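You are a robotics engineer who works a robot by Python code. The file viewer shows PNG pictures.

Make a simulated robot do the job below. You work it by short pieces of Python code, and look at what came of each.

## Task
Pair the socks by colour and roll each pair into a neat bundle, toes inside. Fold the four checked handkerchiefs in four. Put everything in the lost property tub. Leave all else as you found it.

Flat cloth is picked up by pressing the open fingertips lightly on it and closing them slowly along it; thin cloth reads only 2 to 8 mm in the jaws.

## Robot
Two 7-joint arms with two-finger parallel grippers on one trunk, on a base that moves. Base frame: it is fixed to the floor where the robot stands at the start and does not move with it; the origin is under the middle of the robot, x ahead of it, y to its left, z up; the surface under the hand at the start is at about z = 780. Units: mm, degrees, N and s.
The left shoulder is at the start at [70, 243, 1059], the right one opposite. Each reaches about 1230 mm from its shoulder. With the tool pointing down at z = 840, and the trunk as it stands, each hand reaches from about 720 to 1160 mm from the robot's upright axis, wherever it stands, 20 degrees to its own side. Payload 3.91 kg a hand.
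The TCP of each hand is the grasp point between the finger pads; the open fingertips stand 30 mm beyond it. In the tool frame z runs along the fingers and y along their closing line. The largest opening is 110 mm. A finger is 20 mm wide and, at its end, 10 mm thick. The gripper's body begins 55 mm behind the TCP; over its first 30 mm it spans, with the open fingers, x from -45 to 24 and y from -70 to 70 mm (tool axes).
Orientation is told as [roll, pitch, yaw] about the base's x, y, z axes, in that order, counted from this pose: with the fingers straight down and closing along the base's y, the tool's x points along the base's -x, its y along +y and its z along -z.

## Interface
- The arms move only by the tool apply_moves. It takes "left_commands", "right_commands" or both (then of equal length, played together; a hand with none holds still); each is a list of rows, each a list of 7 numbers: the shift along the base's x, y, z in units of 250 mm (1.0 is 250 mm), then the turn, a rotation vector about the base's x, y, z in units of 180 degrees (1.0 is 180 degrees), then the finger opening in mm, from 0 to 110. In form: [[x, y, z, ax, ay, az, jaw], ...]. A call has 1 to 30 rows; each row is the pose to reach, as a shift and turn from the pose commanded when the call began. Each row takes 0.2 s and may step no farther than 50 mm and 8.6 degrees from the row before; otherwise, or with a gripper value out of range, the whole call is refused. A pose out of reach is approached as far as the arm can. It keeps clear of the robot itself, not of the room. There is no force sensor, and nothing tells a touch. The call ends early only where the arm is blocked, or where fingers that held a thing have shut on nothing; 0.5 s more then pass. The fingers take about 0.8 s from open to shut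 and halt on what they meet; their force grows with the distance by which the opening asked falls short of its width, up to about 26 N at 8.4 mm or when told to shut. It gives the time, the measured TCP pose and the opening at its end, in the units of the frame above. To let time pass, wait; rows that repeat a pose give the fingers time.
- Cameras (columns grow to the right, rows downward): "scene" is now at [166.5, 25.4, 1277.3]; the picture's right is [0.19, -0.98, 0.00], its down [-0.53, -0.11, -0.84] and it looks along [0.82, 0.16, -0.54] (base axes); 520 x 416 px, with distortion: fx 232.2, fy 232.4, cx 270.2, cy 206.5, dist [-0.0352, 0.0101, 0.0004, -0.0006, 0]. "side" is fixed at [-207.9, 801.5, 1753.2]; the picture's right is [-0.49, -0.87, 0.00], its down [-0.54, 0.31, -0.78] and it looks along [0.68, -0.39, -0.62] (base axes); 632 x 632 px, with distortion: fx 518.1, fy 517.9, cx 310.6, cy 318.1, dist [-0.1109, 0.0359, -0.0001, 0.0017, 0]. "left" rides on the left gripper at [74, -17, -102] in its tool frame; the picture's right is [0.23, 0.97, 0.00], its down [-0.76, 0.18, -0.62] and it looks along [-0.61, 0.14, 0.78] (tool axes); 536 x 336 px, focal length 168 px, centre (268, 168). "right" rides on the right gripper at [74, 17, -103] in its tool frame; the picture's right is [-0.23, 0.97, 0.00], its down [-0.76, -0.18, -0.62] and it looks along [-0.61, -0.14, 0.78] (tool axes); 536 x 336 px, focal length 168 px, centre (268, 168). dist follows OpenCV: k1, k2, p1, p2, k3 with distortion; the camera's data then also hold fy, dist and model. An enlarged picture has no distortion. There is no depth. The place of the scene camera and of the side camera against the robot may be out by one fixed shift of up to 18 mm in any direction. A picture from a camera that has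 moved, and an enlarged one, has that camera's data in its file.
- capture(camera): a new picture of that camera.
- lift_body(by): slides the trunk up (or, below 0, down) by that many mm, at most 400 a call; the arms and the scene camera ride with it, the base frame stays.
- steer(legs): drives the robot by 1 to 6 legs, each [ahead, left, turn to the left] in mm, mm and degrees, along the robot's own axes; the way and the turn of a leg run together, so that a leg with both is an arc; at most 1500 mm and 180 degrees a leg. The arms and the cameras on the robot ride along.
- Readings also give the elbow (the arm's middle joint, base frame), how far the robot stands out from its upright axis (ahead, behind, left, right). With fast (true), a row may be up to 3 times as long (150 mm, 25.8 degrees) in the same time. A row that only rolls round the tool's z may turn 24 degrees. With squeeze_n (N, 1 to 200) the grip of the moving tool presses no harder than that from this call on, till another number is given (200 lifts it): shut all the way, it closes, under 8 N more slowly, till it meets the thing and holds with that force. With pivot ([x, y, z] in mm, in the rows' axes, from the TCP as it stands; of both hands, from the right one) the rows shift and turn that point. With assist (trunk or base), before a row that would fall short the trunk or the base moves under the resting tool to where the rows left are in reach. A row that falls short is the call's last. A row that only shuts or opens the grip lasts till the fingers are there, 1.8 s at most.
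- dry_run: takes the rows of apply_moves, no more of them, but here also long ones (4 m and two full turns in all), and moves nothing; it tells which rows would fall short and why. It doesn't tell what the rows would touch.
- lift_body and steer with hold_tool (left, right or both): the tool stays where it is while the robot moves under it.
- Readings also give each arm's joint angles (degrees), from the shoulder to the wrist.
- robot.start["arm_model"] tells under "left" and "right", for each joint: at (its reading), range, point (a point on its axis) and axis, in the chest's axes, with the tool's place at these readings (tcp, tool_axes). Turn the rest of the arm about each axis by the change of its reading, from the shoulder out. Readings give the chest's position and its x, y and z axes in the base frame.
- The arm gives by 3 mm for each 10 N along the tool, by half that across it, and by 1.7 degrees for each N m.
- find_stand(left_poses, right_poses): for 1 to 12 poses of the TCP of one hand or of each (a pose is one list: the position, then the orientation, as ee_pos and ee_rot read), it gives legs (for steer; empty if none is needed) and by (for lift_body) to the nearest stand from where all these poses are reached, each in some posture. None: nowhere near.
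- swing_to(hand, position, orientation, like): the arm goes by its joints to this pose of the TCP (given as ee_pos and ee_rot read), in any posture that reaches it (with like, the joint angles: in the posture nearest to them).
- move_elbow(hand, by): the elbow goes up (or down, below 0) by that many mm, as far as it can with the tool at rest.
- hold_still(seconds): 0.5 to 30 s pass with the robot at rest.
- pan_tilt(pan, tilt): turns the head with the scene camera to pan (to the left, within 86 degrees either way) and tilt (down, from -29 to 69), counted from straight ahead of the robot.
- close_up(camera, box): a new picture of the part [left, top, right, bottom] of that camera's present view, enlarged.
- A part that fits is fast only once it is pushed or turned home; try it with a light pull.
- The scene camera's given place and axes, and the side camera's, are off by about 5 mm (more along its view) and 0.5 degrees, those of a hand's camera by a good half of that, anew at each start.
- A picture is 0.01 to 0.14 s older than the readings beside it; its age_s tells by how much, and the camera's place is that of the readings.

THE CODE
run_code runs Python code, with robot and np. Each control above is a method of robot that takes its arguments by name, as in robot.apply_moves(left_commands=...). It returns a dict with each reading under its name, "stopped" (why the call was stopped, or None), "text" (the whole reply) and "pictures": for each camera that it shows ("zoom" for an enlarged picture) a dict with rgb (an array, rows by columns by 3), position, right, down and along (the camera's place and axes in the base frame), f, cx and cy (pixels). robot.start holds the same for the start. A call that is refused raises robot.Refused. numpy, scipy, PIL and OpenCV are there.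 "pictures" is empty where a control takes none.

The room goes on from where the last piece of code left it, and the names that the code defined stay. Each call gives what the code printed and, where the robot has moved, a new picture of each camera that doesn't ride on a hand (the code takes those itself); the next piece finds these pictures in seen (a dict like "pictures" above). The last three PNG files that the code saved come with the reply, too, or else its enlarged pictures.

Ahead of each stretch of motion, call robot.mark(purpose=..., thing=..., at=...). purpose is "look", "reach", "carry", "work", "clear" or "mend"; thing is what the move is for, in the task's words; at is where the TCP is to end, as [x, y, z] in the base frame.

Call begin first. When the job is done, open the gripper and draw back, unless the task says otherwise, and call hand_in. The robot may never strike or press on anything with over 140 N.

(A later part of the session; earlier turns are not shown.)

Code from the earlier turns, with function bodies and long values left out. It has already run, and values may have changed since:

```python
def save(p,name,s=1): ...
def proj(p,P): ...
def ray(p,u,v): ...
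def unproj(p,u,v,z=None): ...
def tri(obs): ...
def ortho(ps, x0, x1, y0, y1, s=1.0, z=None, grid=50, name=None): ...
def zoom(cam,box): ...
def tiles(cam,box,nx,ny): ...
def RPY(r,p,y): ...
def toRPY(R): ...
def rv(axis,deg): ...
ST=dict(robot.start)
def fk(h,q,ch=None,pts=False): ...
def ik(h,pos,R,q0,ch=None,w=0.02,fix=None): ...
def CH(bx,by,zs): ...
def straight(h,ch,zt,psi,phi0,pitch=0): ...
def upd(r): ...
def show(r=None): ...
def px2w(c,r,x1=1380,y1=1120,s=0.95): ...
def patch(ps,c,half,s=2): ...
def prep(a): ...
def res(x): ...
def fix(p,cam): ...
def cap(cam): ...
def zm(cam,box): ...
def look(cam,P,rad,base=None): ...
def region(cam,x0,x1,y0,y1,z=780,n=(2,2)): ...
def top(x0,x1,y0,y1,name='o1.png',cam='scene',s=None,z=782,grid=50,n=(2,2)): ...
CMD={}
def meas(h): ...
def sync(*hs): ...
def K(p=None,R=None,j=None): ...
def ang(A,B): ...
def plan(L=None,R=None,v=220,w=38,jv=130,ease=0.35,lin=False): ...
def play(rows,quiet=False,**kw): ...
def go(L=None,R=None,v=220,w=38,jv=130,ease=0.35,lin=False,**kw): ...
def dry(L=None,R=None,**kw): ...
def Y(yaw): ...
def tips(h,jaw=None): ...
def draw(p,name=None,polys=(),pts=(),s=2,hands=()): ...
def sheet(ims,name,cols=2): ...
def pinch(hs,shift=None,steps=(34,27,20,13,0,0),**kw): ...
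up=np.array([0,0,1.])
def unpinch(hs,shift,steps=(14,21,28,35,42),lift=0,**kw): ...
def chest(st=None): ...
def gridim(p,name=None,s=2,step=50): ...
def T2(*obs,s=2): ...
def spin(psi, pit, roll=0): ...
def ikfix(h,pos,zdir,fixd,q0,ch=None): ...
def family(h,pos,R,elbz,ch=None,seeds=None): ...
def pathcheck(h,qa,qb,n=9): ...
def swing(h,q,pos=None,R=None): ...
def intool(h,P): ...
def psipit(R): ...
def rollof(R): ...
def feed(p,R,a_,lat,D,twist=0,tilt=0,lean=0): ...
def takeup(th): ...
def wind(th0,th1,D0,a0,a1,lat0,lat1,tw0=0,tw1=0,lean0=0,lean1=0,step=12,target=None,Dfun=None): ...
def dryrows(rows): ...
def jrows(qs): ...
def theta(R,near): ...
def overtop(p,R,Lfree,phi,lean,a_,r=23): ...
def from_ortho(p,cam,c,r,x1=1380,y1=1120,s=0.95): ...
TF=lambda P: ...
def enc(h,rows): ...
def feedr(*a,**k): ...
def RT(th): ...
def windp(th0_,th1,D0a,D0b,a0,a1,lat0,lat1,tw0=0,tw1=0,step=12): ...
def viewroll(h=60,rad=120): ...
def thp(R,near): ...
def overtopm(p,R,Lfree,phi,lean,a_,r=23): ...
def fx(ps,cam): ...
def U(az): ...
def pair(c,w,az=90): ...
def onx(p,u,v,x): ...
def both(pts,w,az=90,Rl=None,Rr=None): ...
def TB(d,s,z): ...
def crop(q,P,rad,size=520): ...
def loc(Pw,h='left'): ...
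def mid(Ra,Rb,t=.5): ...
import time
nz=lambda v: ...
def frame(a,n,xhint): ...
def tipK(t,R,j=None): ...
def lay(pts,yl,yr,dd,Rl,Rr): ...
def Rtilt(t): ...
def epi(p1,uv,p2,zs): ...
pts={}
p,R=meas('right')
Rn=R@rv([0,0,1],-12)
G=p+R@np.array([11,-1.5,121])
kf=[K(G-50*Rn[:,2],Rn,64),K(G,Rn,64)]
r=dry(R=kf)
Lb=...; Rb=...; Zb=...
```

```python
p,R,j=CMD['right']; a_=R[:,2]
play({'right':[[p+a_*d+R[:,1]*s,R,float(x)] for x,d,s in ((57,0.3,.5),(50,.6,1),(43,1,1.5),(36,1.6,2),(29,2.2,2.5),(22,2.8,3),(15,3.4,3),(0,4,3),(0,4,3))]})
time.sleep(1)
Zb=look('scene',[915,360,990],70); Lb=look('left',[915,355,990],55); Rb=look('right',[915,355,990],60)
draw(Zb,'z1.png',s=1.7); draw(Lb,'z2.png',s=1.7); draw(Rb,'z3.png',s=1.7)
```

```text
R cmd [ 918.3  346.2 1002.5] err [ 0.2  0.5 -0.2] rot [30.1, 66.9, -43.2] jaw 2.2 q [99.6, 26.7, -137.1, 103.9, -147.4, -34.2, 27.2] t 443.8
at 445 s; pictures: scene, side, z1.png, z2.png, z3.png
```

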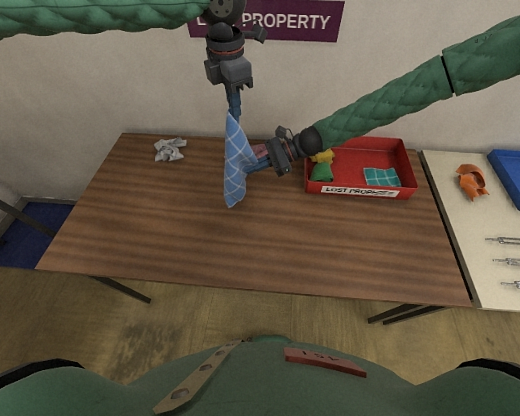

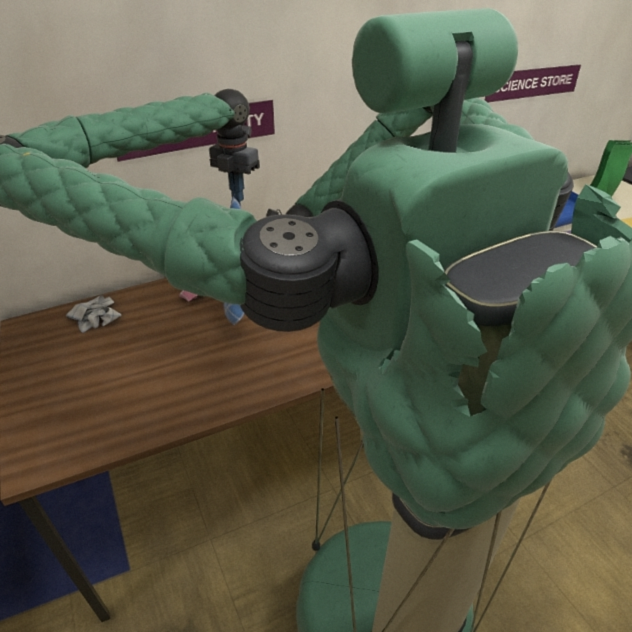

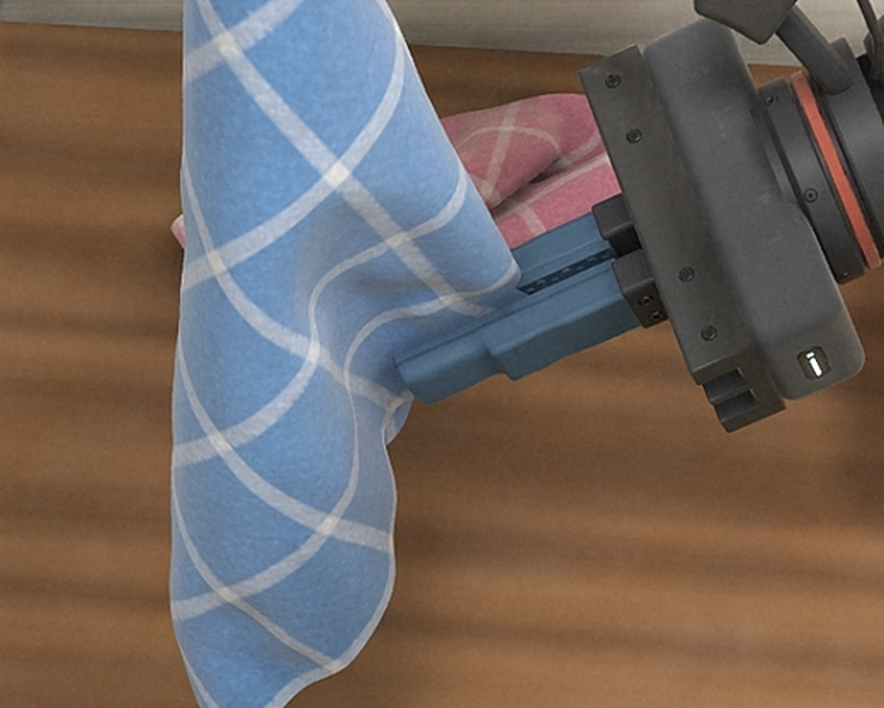

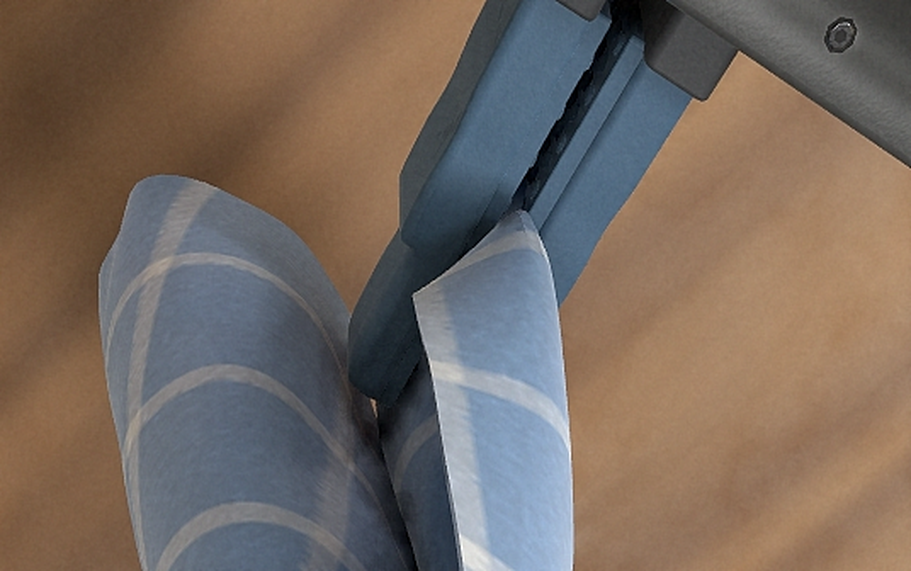

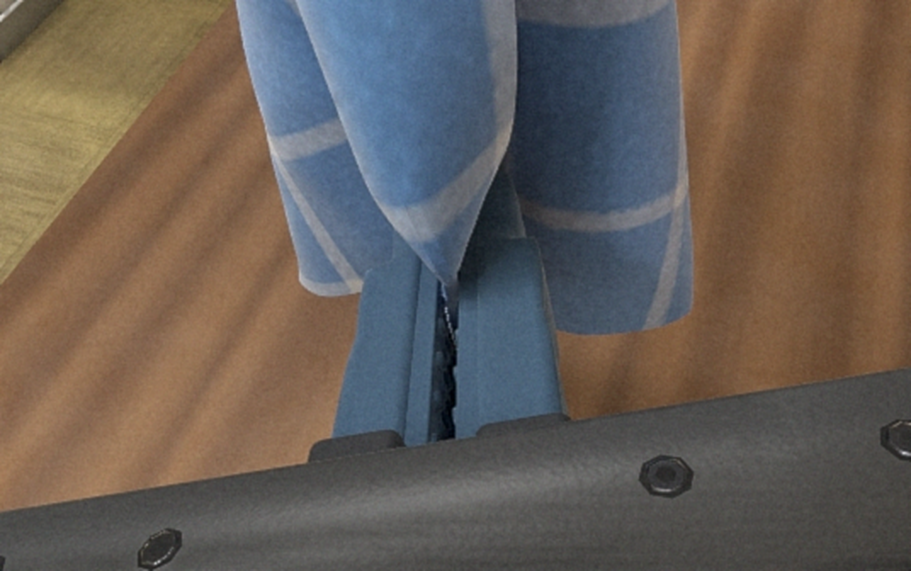

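```python
pr,Rr,_=CMD['right']; Rv=Y(-90)
L=[K([880,400,1215],Y(-190)),K([830,440,1175],Y(-135)),K([780,472,1135],Y(-90))]
R=[K([895,295,1015],mid(Rr,Rv,.3)),K([838,245,1040],mid(Rr,Rv,.7)),K([780,230,1061],Rv)]
rows=plan(L,R,v=140,w=38,ease=0.6)
print([round(np.linalg.norm(a[0]+25*a[1][:,2]-b[0]+12*b[1][:,2])) for a,b in zip(rows['left'],rows['right'])])
r=dry(L,R,v=140,w=38,ease=0.6)
if 'every row' in r['text']:
    robot.mark(purpose='mend',thing='blue handkerchief',at=[780,230,1061])
    play(rows)
    time.sleep(1)
    Zb=look('scene',[780,350,980],190); draw(Zb,'z1.png')
    sheet([draw(cap('left'),s=1.5),draw(cap('right'),s=1.5)],'z2.png',1)
```

```text
[206, 206, 205, 204, 203, 203, 203, 203, 204, 205, 208, 210, 214, 218, 221, 224, 228, 231, 235, 239, 242, 244, 245]
23 rows: right hand would fall short: row 10, 11, 12, 13, 14, 15, 16, 17, 18, 19, 20, 21, 22, 23 (row 10: joint 3, 5 at its end (1 is at the shoulder); short by 10.0 mm and 4.0 degrees; another posture of the arm reaches the last pose; with assist the robot looks for a place from which the rows are in reach)
at 445 s; pictures: scene, side
```

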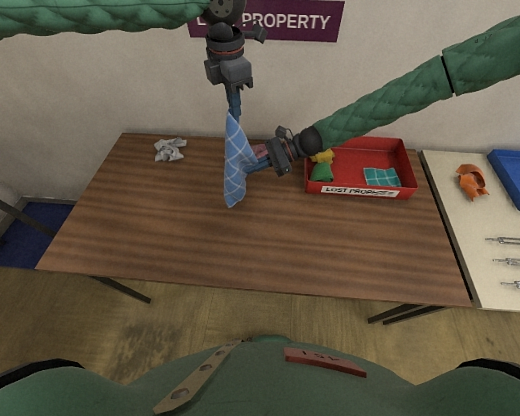

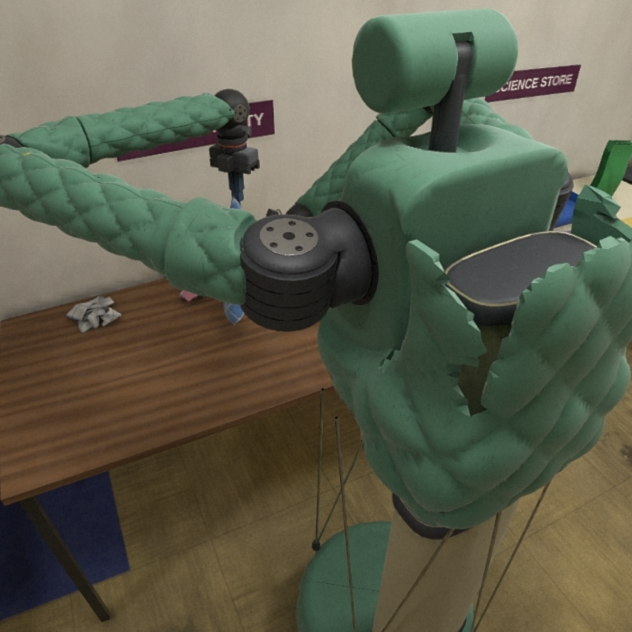

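```python
q0=np.array(ST['right_joint angles']); print(q0, ST['right_elbow'])
pr,Rr=meas('right'); f0=fk('right',q0); print(f0[0]-pr)
for ez in (1250,1350,1450):
    print(ez,[np.round(q) for q in family('right',np.array([800,230,1061.]),Rv,ez,seeds=[(-120,60,0)])])
q1=family('right',np.array([800,230,1061.]),Rv,1400,seeds=[(-120,60,0)])[0]
def jrows(q0,q1,n,h='right'):
    out=[]
    for t in np.linspace(0,1,n+1)[1:]:
        out.append(fk(h,q0+(q1-q0)*t)[:2])
    return out
for P_,R_ in jrows(q0,q1,8): print(np.round(P_),np.round(R_[:,2],2))
```

```text
[  99.6   26.7 -137.1  103.9 -147.4  -34.2   27.2] [820.0, -166.0, 1419.0]
[-0.8  0.   0.9]
1250 [array([  75.,   41.,  -88.,  130., -104.,   91.,   -0.])]
1350 [array([  90.,   39., -104.,  130., -100.,   79.,    2.])]
1450 [array([ 104.,   35., -119.,  130.,  -95.,   67.,    4.])]
[ 929.  360. 1007.] [-0.1  0.9 -0.4]
[ 934.  363. 1009.] [ 0.1  0.9 -0.5]
[ 931.  358. 1011.] [ 0.1  0.8 -0.6]
[ 919.  344. 1013.] [ 0.2  0.7 -0.7]
[ 899.  323. 1018.] [ 0.2  0.5 -0.8]
[ 871.  297. 1026.] [ 0.1  0.4 -0.9]
[ 837.  266. 1040.] [ 0.1  0.2 -1. ]
[ 800.  230. 1061.] [ 0.  0. -1.]
at 445 s; pictures: none, as the robot has not moved
```

```python
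JR=jrows(q0,q1,8)
Lp=[[892,390,1226],[884,400,1218],[874,410,1208],[862,422,1196],[846,436,1182],[828,450,1166],[806,462,1150],[785,472,1135]]
Rp=[[914,332,1005],[908,316,1008],[898,298,1013],[884,280,1020],[864,263,1030],[840,248,1041],[812,237,1052],[785,230,1061]]
L=[K(Lp[i],Y(-238+148*(i+1)/8)) for i in range(8)]
R=[K(Rp[i],JR[i][1] if i<7 else Rv) for i in range(8)]
rows=plan(L,R,v=140,w=36,ease=0.6)
print([round(np.linalg.norm(a[0]+25*a[1][:,2]-b[0]+12*b[1][:,2])) for a,b in zip(rows['left'],rows['right'])])
r=dry(L,R,v=140,w=36,ease=0.6)
if 'every row' in r['text']:
    robot.mark(purpose='mend',thing='blue handkerchief',at=[785,230,1061])
    play(rows)
    time.sleep(1)
    Zb=look('scene',[780,350,980],190); draw(Zb,'z1.png')
    sheet([draw(cap('left'),s=1.5),draw(cap('right'),s=1.5)],'z2.png',1)
```

```text
[206, 206, 205, 204, 204, 204, 203, 204, 204, 205, 206, 208, 210, 213, 216, 220, 224, 228, 232, 236, 239, 242, 244, 245]
24 rows: every row is in reach
L cmd [ 785.  472. 1135.] err [-1.1 -0.2  0.3] rot [-0.1, -0.3, -90.1] jaw 1.9 q [98.9, 53.8, -104.2, 136.4, 88.2, -81.1, -8.6] t 450.9
R cmd [ 785.  230. 1061.] err [ 0.1 -0.1 -0. ] rot [0.2, 0.0, -90.0] jaw 2.2 q [111.0, 31.4, -126.8, 131.9, -93.9, 59.4, 6.6] t 450.9
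at 451 s; pictures: scene, side, z1.png, z2.png
```

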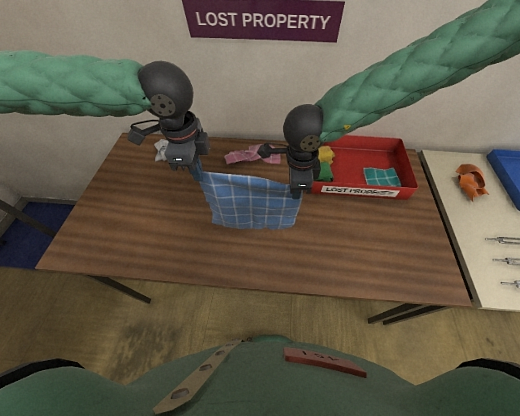

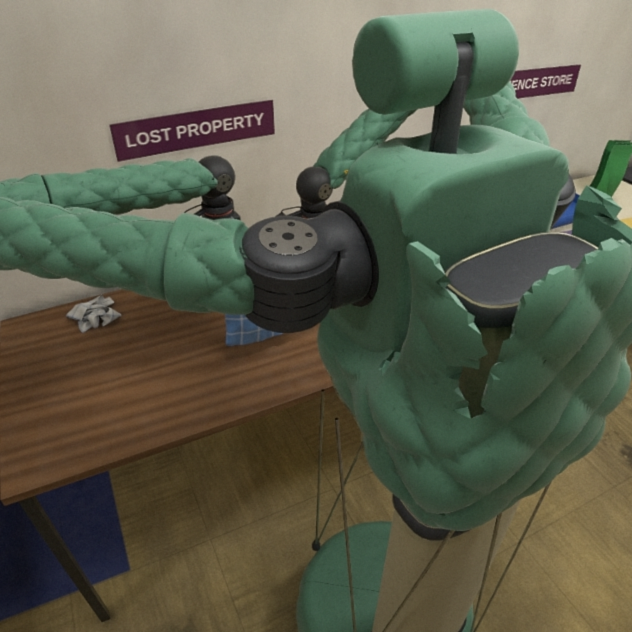

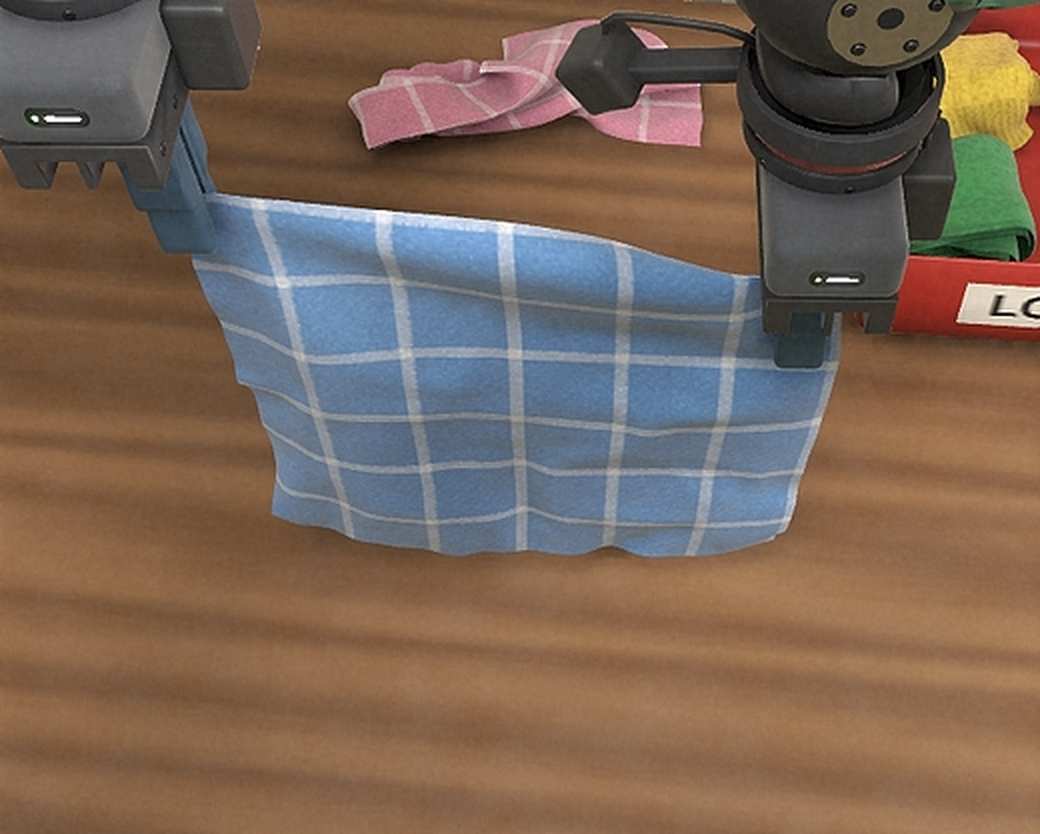

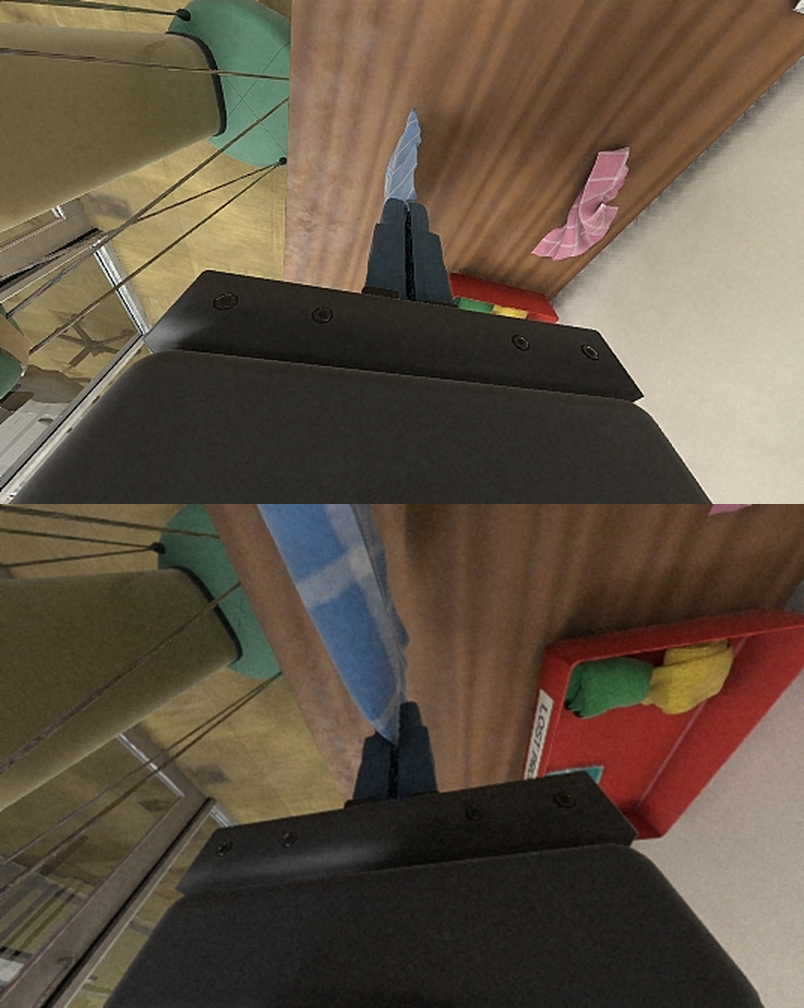

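```python
Lt=[(742,1070),(738,1035),(792,992),(868,925),(940,868),(990,838)]
Rt_=[(742,996),(738,961),(778,922),(835,868),(895,822),(945,800)]
L=[tipK([x,471,z],Y(-90)) for x,z in Lt]; R=[tipK([x,231,z],Y(-90)) for x,z in Rt_]
rows=plan(L,R,v=140,ease=0.5)
print([round(np.linalg.norm(a[0]+25*a[1][:,2]-b[0]+12*b[1][:,2])) for a,b in zip(rows['left'],rows['right'])])
r=dry(L,R,v=140)
if 'every row' in r['text']:
    robot.mark(purpose='work',thing='blue handkerchief',at=[945,231,830])
    play(rows)
    ps=top(680,1080,170,540,s=2.4,grid=20)
    draw(look('right',[945,245,830],60),'z1.png',s=1.6); draw(look('left',[945,245,830],60),'z2.png',s=1.6)
```

```text
[244, 244, 243, 243, 243, 243, 243, 243, 243, 243, 243, 243, 244, 244, 244, 244, 244, 244]
17 rows: every row is in reach
L cmd [990. 471. 868.] err [-1.2 -0.6  0.4] rot [-0.1, -0.3, -90.1] jaw 1.9 q [81.3, 39.8, -111.2, 100.4, 77.2, -64.7, -25.9] t 455.4
R cmd [945. 231. 830.] err [-0.4 -0.3 -0.4] rot [0.2, 0.0, -90.0] jaw 2.2 q [87.9, 26.5, -125.9, 101.5, -101.7, 54.3, -9.8] t 455.4
at 456 s; pictures: scene, side, o1.png, z1.png, z2.png
```

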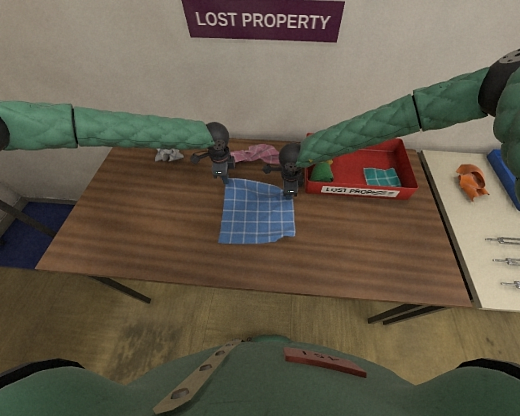

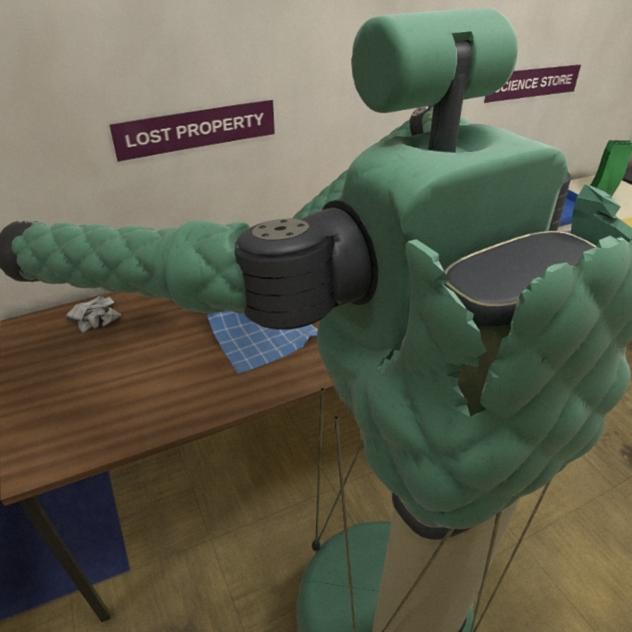

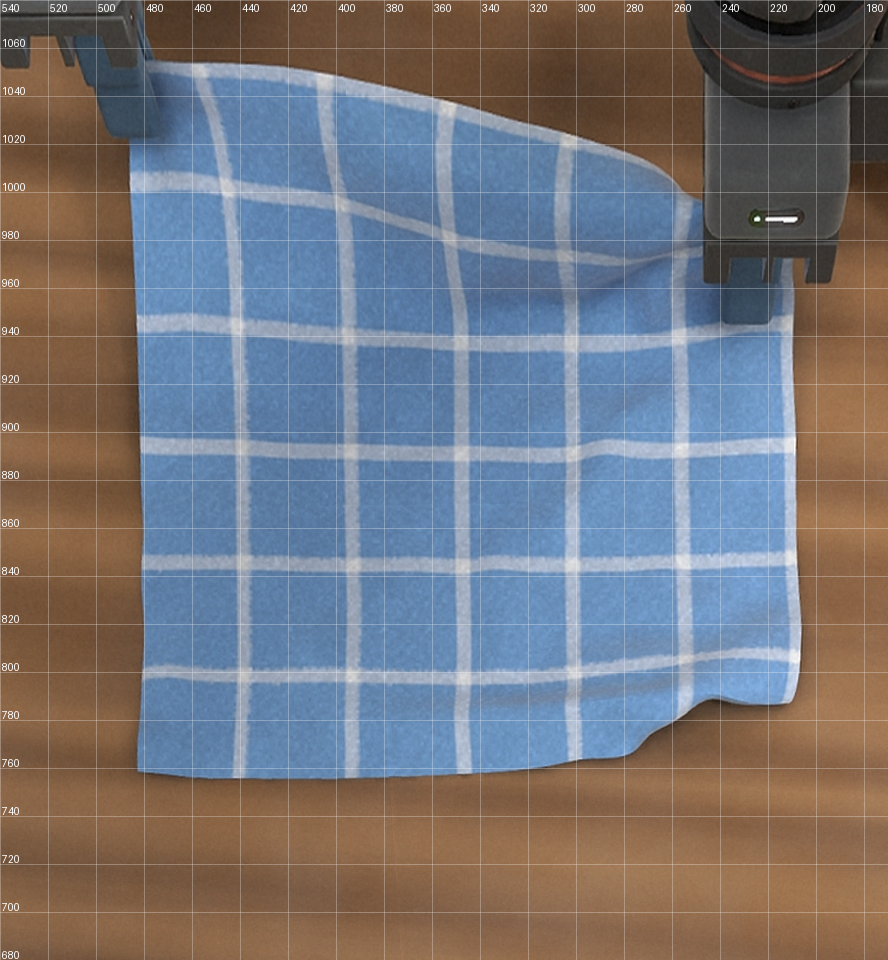

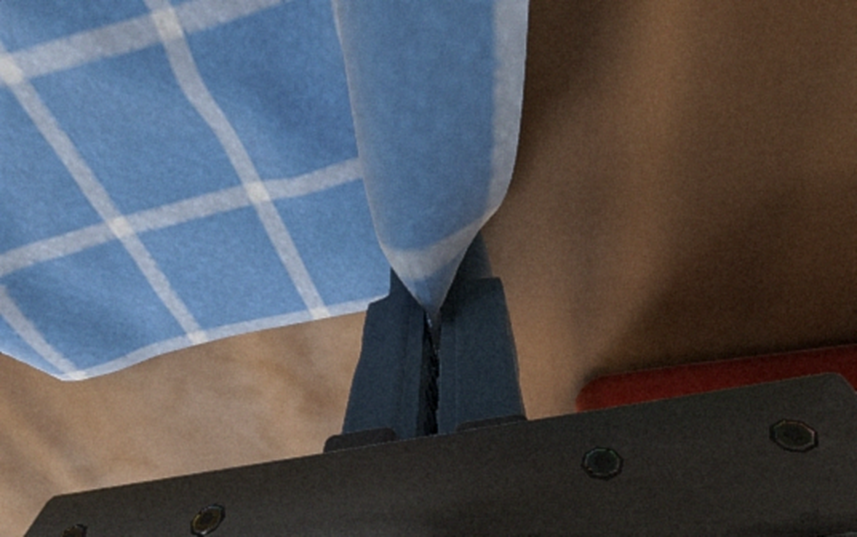

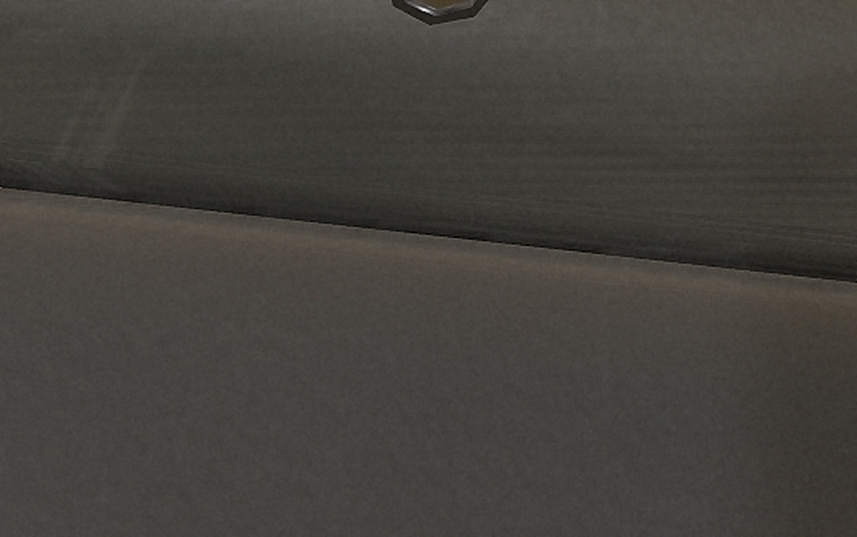

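```python
sheet([draw(look('right',[790,230,785],50),s=1.3),draw(look('scene',[790,240,785],50),s=1.3),draw(look('side',[780,260,785],50),s=1.0)],'z1.png',2)
```

```text
at 456 s; pictures: z1.png
```

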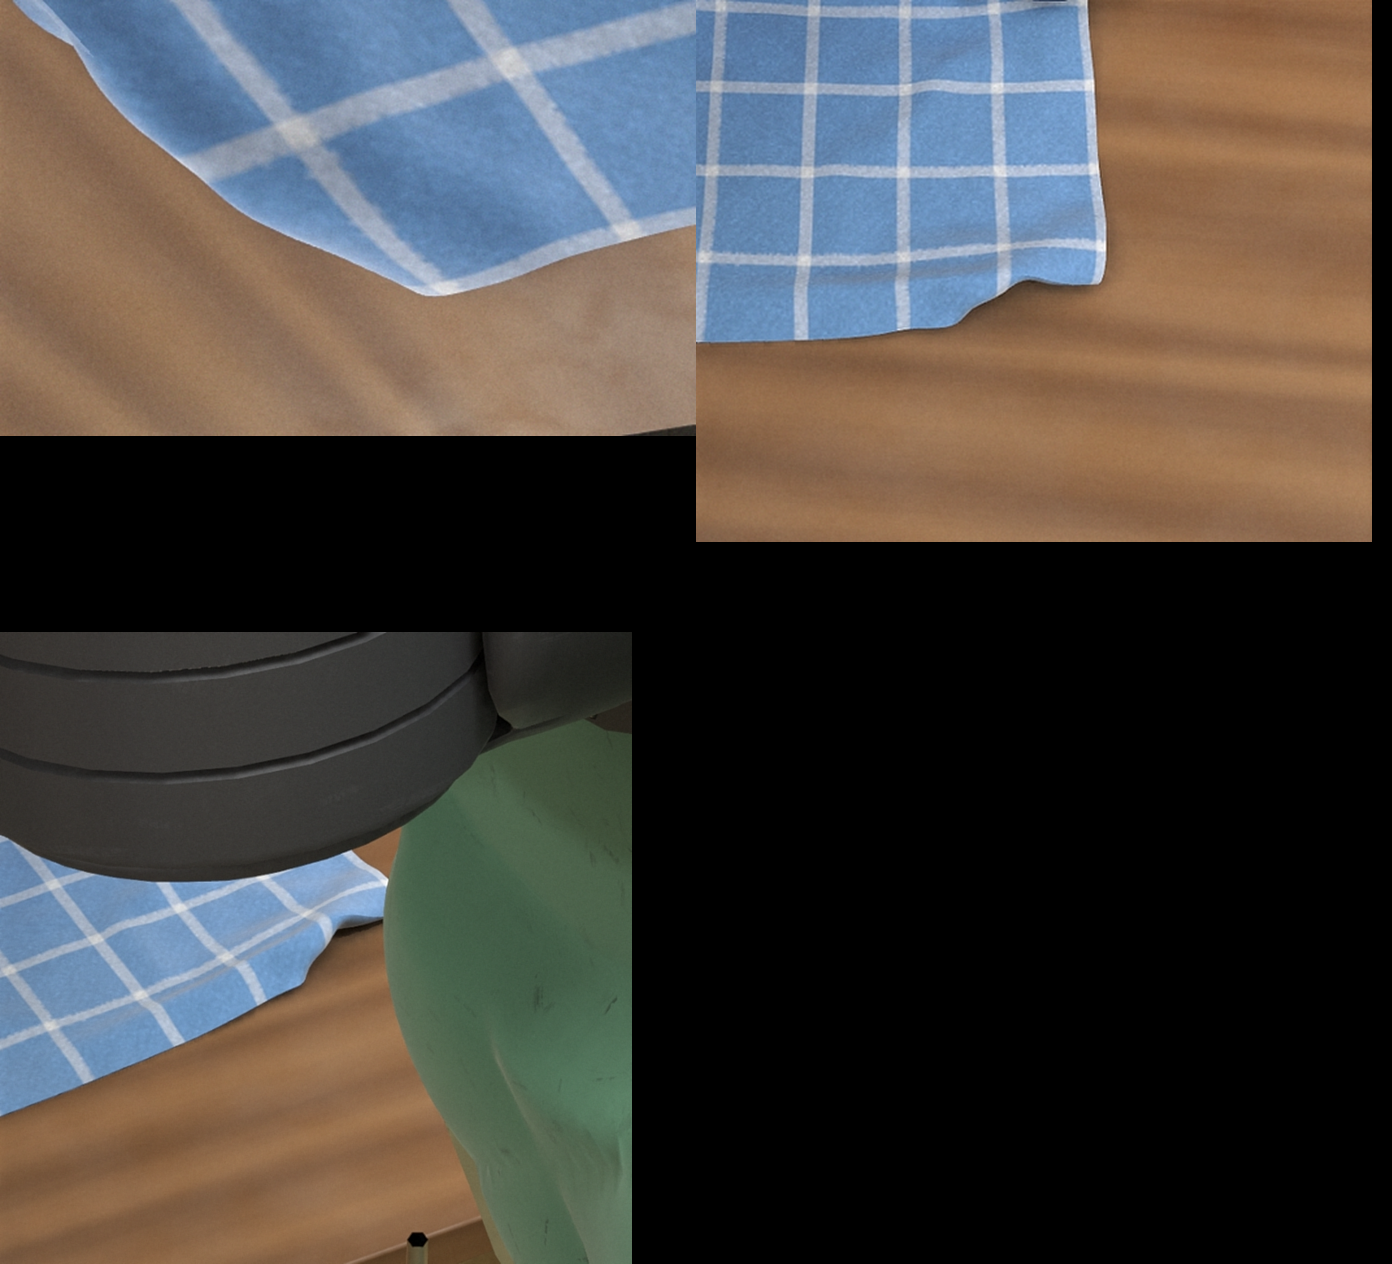

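```python
robot.mark(purpose='work',thing='blue handkerchief',at=[995,231,830])
go([K(CMD['left'][0]+[50,0,0])],[K(CMD['right'][0]+[50,0,0])],v=90)
ps=top(720,1120,170,540,s=2.2,grid=20)
```

```text
L cmd [1040.  471.  868.] err [-1.1 -1.3  0.5] rot [-0.1, -0.3, -90.1] jaw 1.9 q [81.6, 37.0, -110.5, 93.3, 80.6, -64.5, -31.0] t 457.0
R cmd [995. 231. 830.] err [-0.6  0.  -0.4] rot [0.2, 0.0, -90.0] jaw 2.2 q [87.8, 24.9, -125.1, 94.9, -97.0, 54.1, -16.3] t 457.0
at 457 s; pictures: scene, side, o1.png
```

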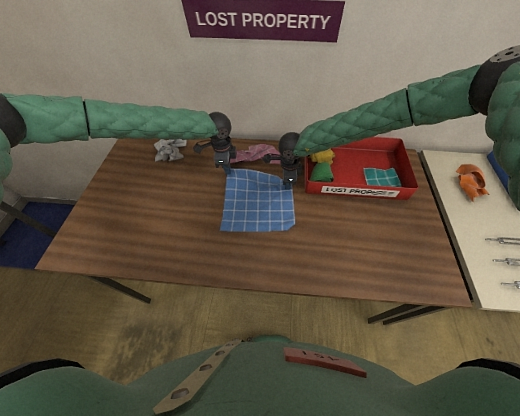

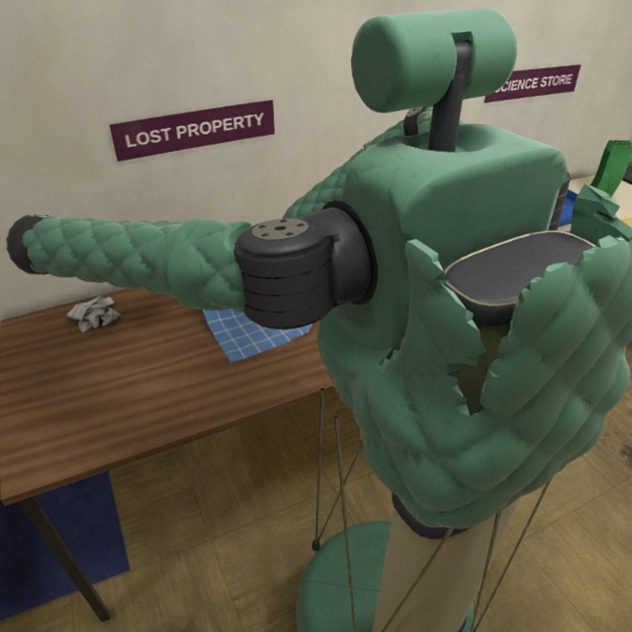

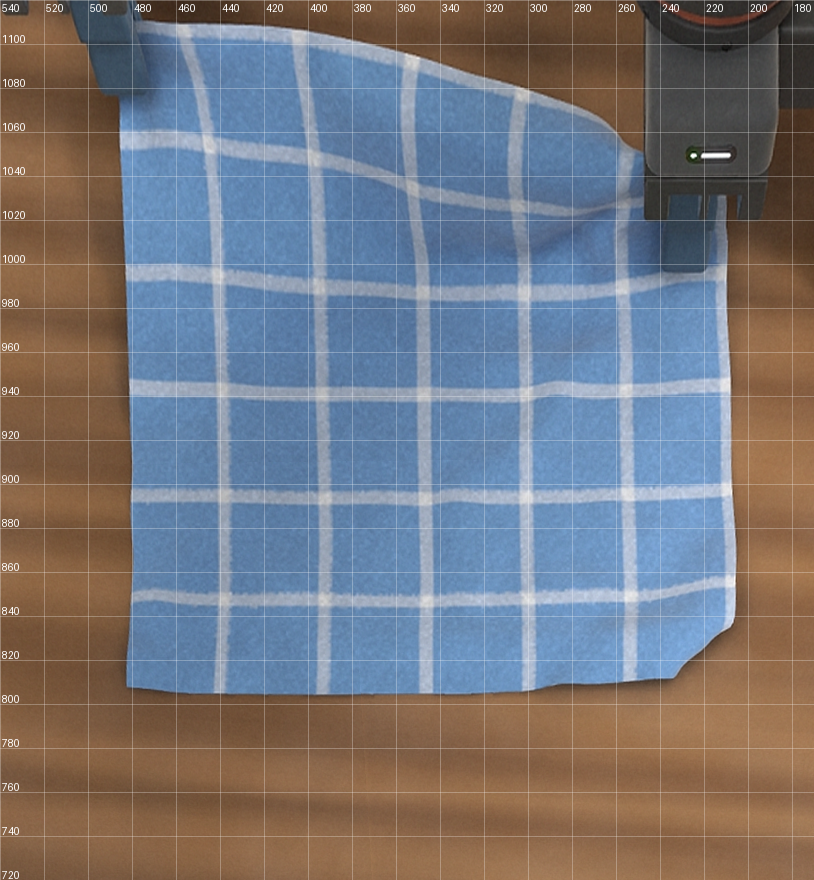

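```python
go([K(CMD['left'][0]+[26,32,0])],[K(CMD['right'][0]+[26,32,0])],v=90)
ps=top(760,1160,200,570,s=2.2,grid=20)
```

```text
L cmd [1066.  503.  868.] err [-1.  -1.1  0.1] rot [-0.1, -0.3, -90.1] jaw 1.9 q [81.2, 38.0, -109.5, 89.7, 82.2, -64.7, -36.0] t 458.6
R cmd [1021.  263.  830.] err [-0.5 -0.5  0. ] rot [0.2, 0.0, -90.1] jaw 2.2 q [86.7, 21.6, -123.3, 90.0, -94.6, 55.2, -18.4] t 458.6
at 459 s; pictures: scene, side, o1.png
```

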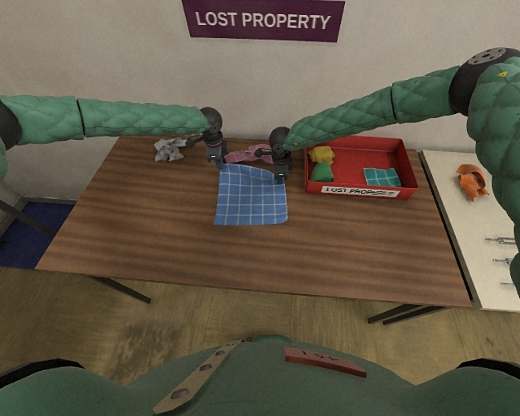

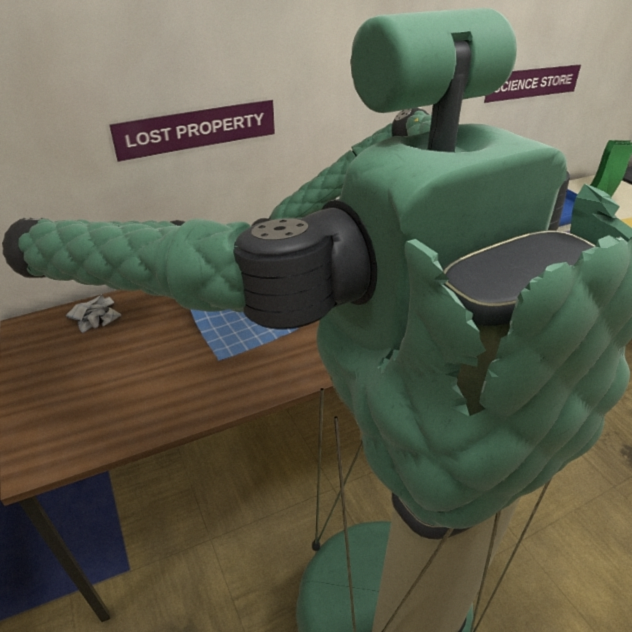

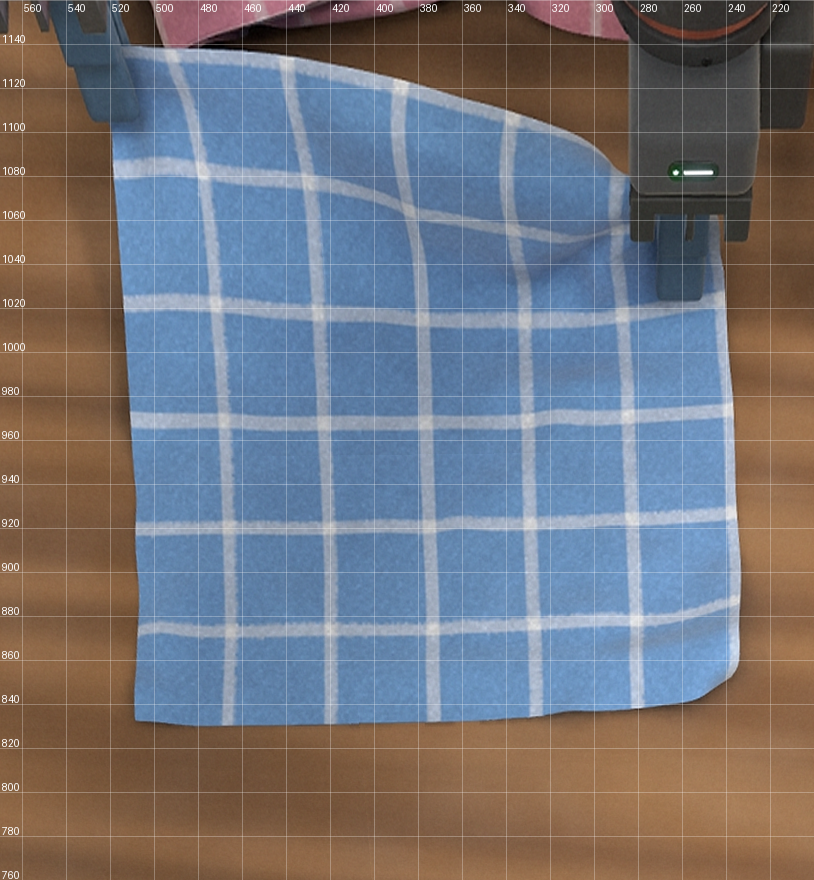

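```python
def Tl(t): return rv([0,1,0],-t)@Y(-90)
Lt=[(1028,501,876,3),(972,499,895,10),(912,497,870,18),(874,495,830,25)]
Rt_=[(1003,261,815,3),(975,259,823,10),(948,257,812,20),(931,255,796,28)]
L=[tipK([x,y,z],Tl(t)) for x,y,z,t in Lt]; R=[tipK([x,y,z],Tl(t)) for x,y,z,t in Rt_]
rows=plan(L,R,v=110,ease=0.5)
print([round(np.linalg.norm(a[0]+25*a[1][:,2]-b[0]+12*b[1][:,2])) for a,b in zip(rows['left'],rows['right'])])
r=dry(L,R,v=110)
if 'every row' in r['text']:
    robot.mark(purpose='work',thing='blue handkerchief',at=[917,255,822])
    play(rows)
    ps=top(780,1040,200,570,s=3,grid=20)
    draw(look('right',[900,265,800],70),'z1.png',s=1.7); draw(look('left',[860,490,790],70),'z2.png',s=1.7)
```

```text
[244, 243, 243, 243, 243, 243, 243, 242, 242, 242, 242, 243, 243, 243]
13 rows: every row is in reach
L cmd [861.3 495.  857.2] err [-1.1 -0.3 -0.2] rot [25.0, -0.1, -90.2] jaw 1.9 q [75.7, 50.2, -115.9, 123.7, 31.5, -64.8, 3.4] t 462.0
R cmd [916.9 255.  822.5] err [-0.7 -0.2  0. ] rot [28.4, 0.0, -90.0] jaw 2.2 q [83.3, 26.2, -126.7, 111.8, -146.0, 63.6, 22.0] t 462.0
at 462 s; pictures: scene, side, o1.png, z1.png, z2.png
```

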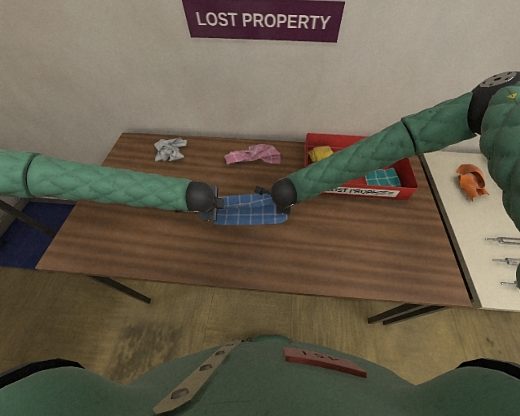

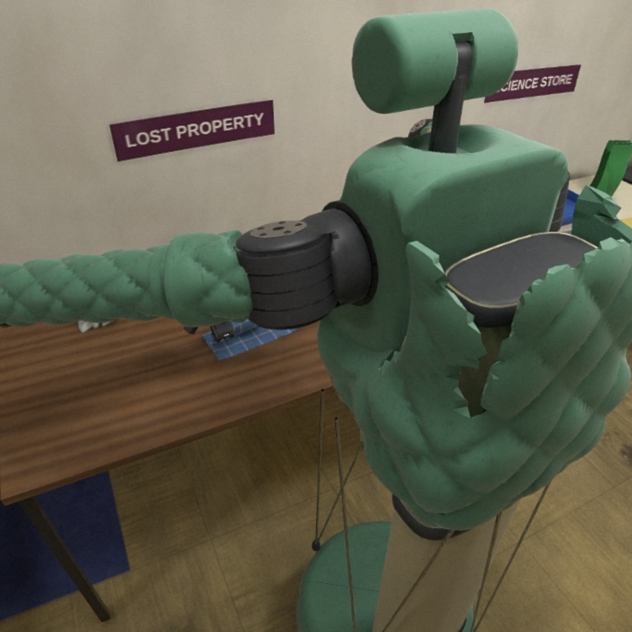

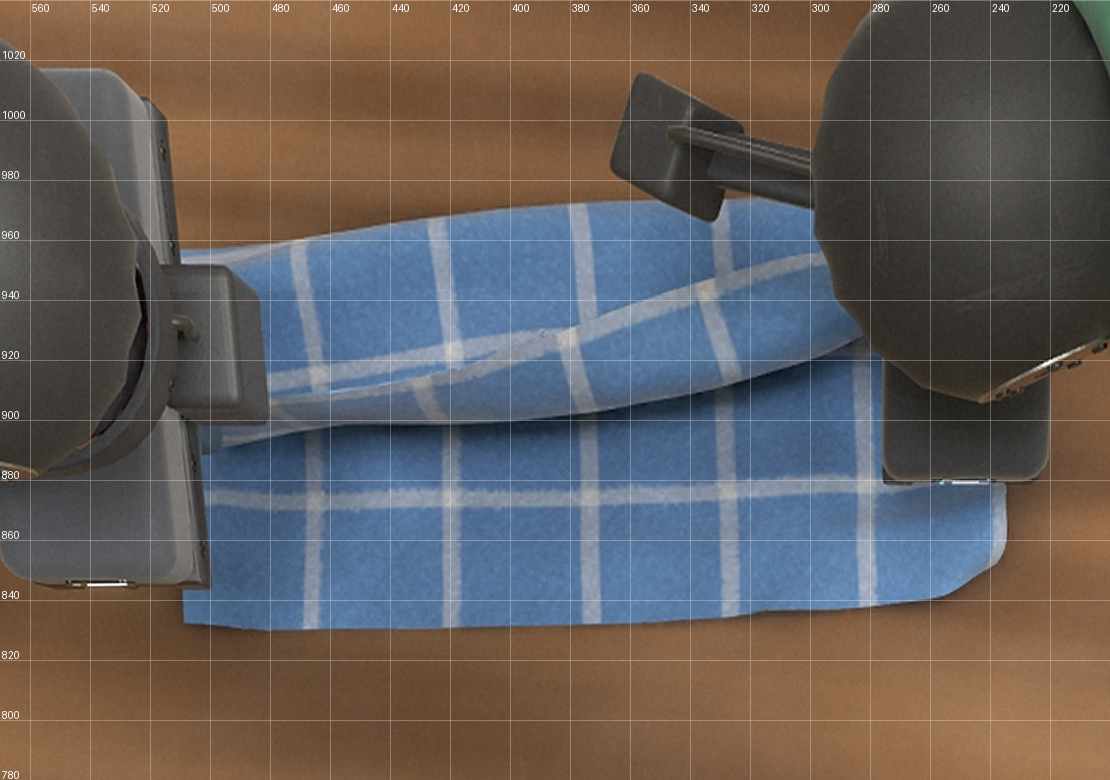

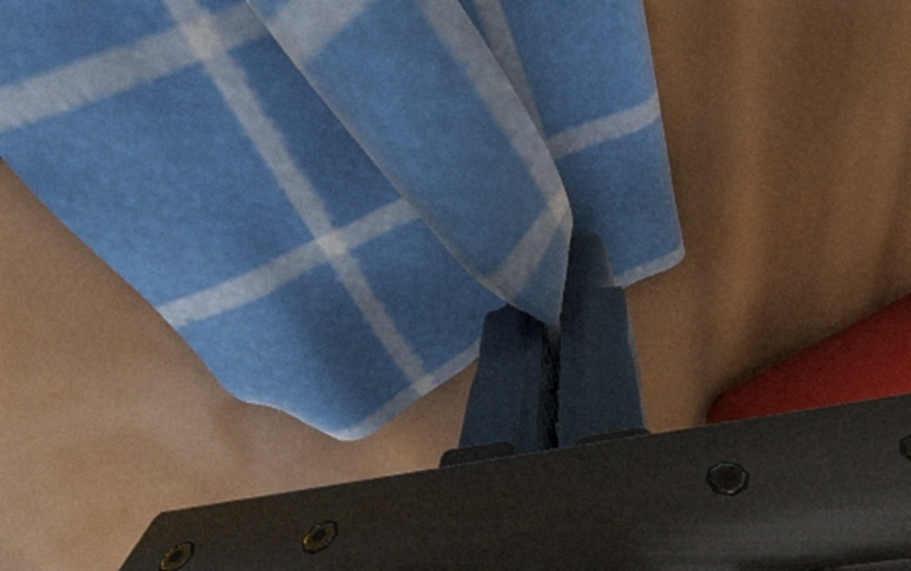

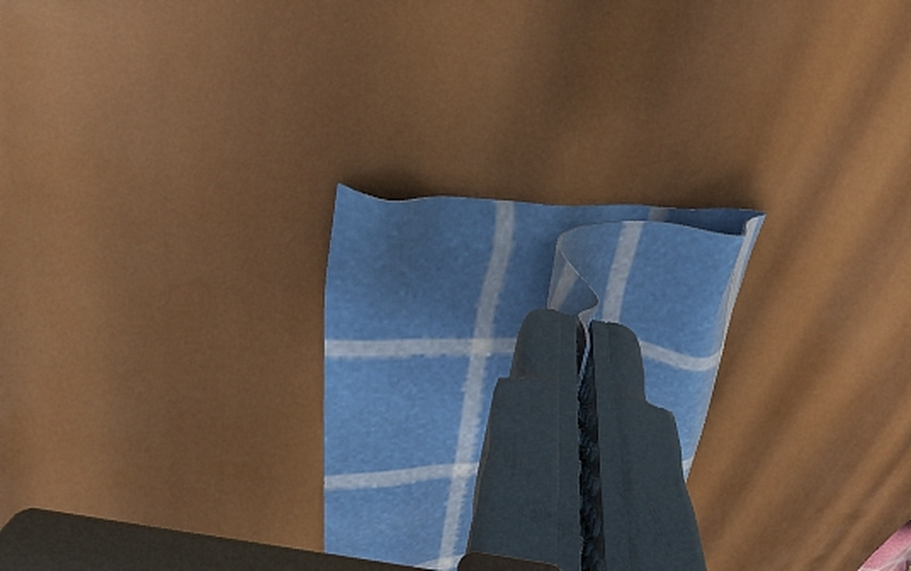

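```python
pr,Rr,_=CMD['right']; ylo=Rr[:,1]*(-np.sign(Rr[0,1]))
play({'right':[[pr+up*3+[-1,0,0],Rr,14.],[pr+up*7+[-4,0,0],Rr,26.],[pr+up*10+[-8,0,0],Rr,36.]]},quiet=True)
pr=CMD['right'][0]
go([tipK([856,496,808],Tl(28)),tipK([845,497,793],Tl(30))],[K(pr+[-12,0,0]),K(pr+[-26,0,-2])],v=60)
ps=top(780,1040,200,570,s=3,grid=20)
draw(look('right',[890,265,800],70),'z1.png',s=1.7); draw(look('left',[860,490,790],70),'z2.png',s=1.7)
```

```text
L cmd [830. 497. 819.] err [-1.3 -1.   0.4] rot [29.8, -0.3, -90.2] jaw 1.9 q [69.7, 50.6, -116.6, 124.4, 19.0, -66.0, 9.1] t 465.1
R cmd [882.9 255.  830.5] err [-0.7 -0.6 -0.3] rot [28.2, -0.1, -90.0] jaw 35.9 q [83.1, 26.7, -126.9, 115.8, -147.4, 66.6, 24.2] t 465.1
at 465 s; pictures: scene, side, o1.png, z1.png, z2.png
```

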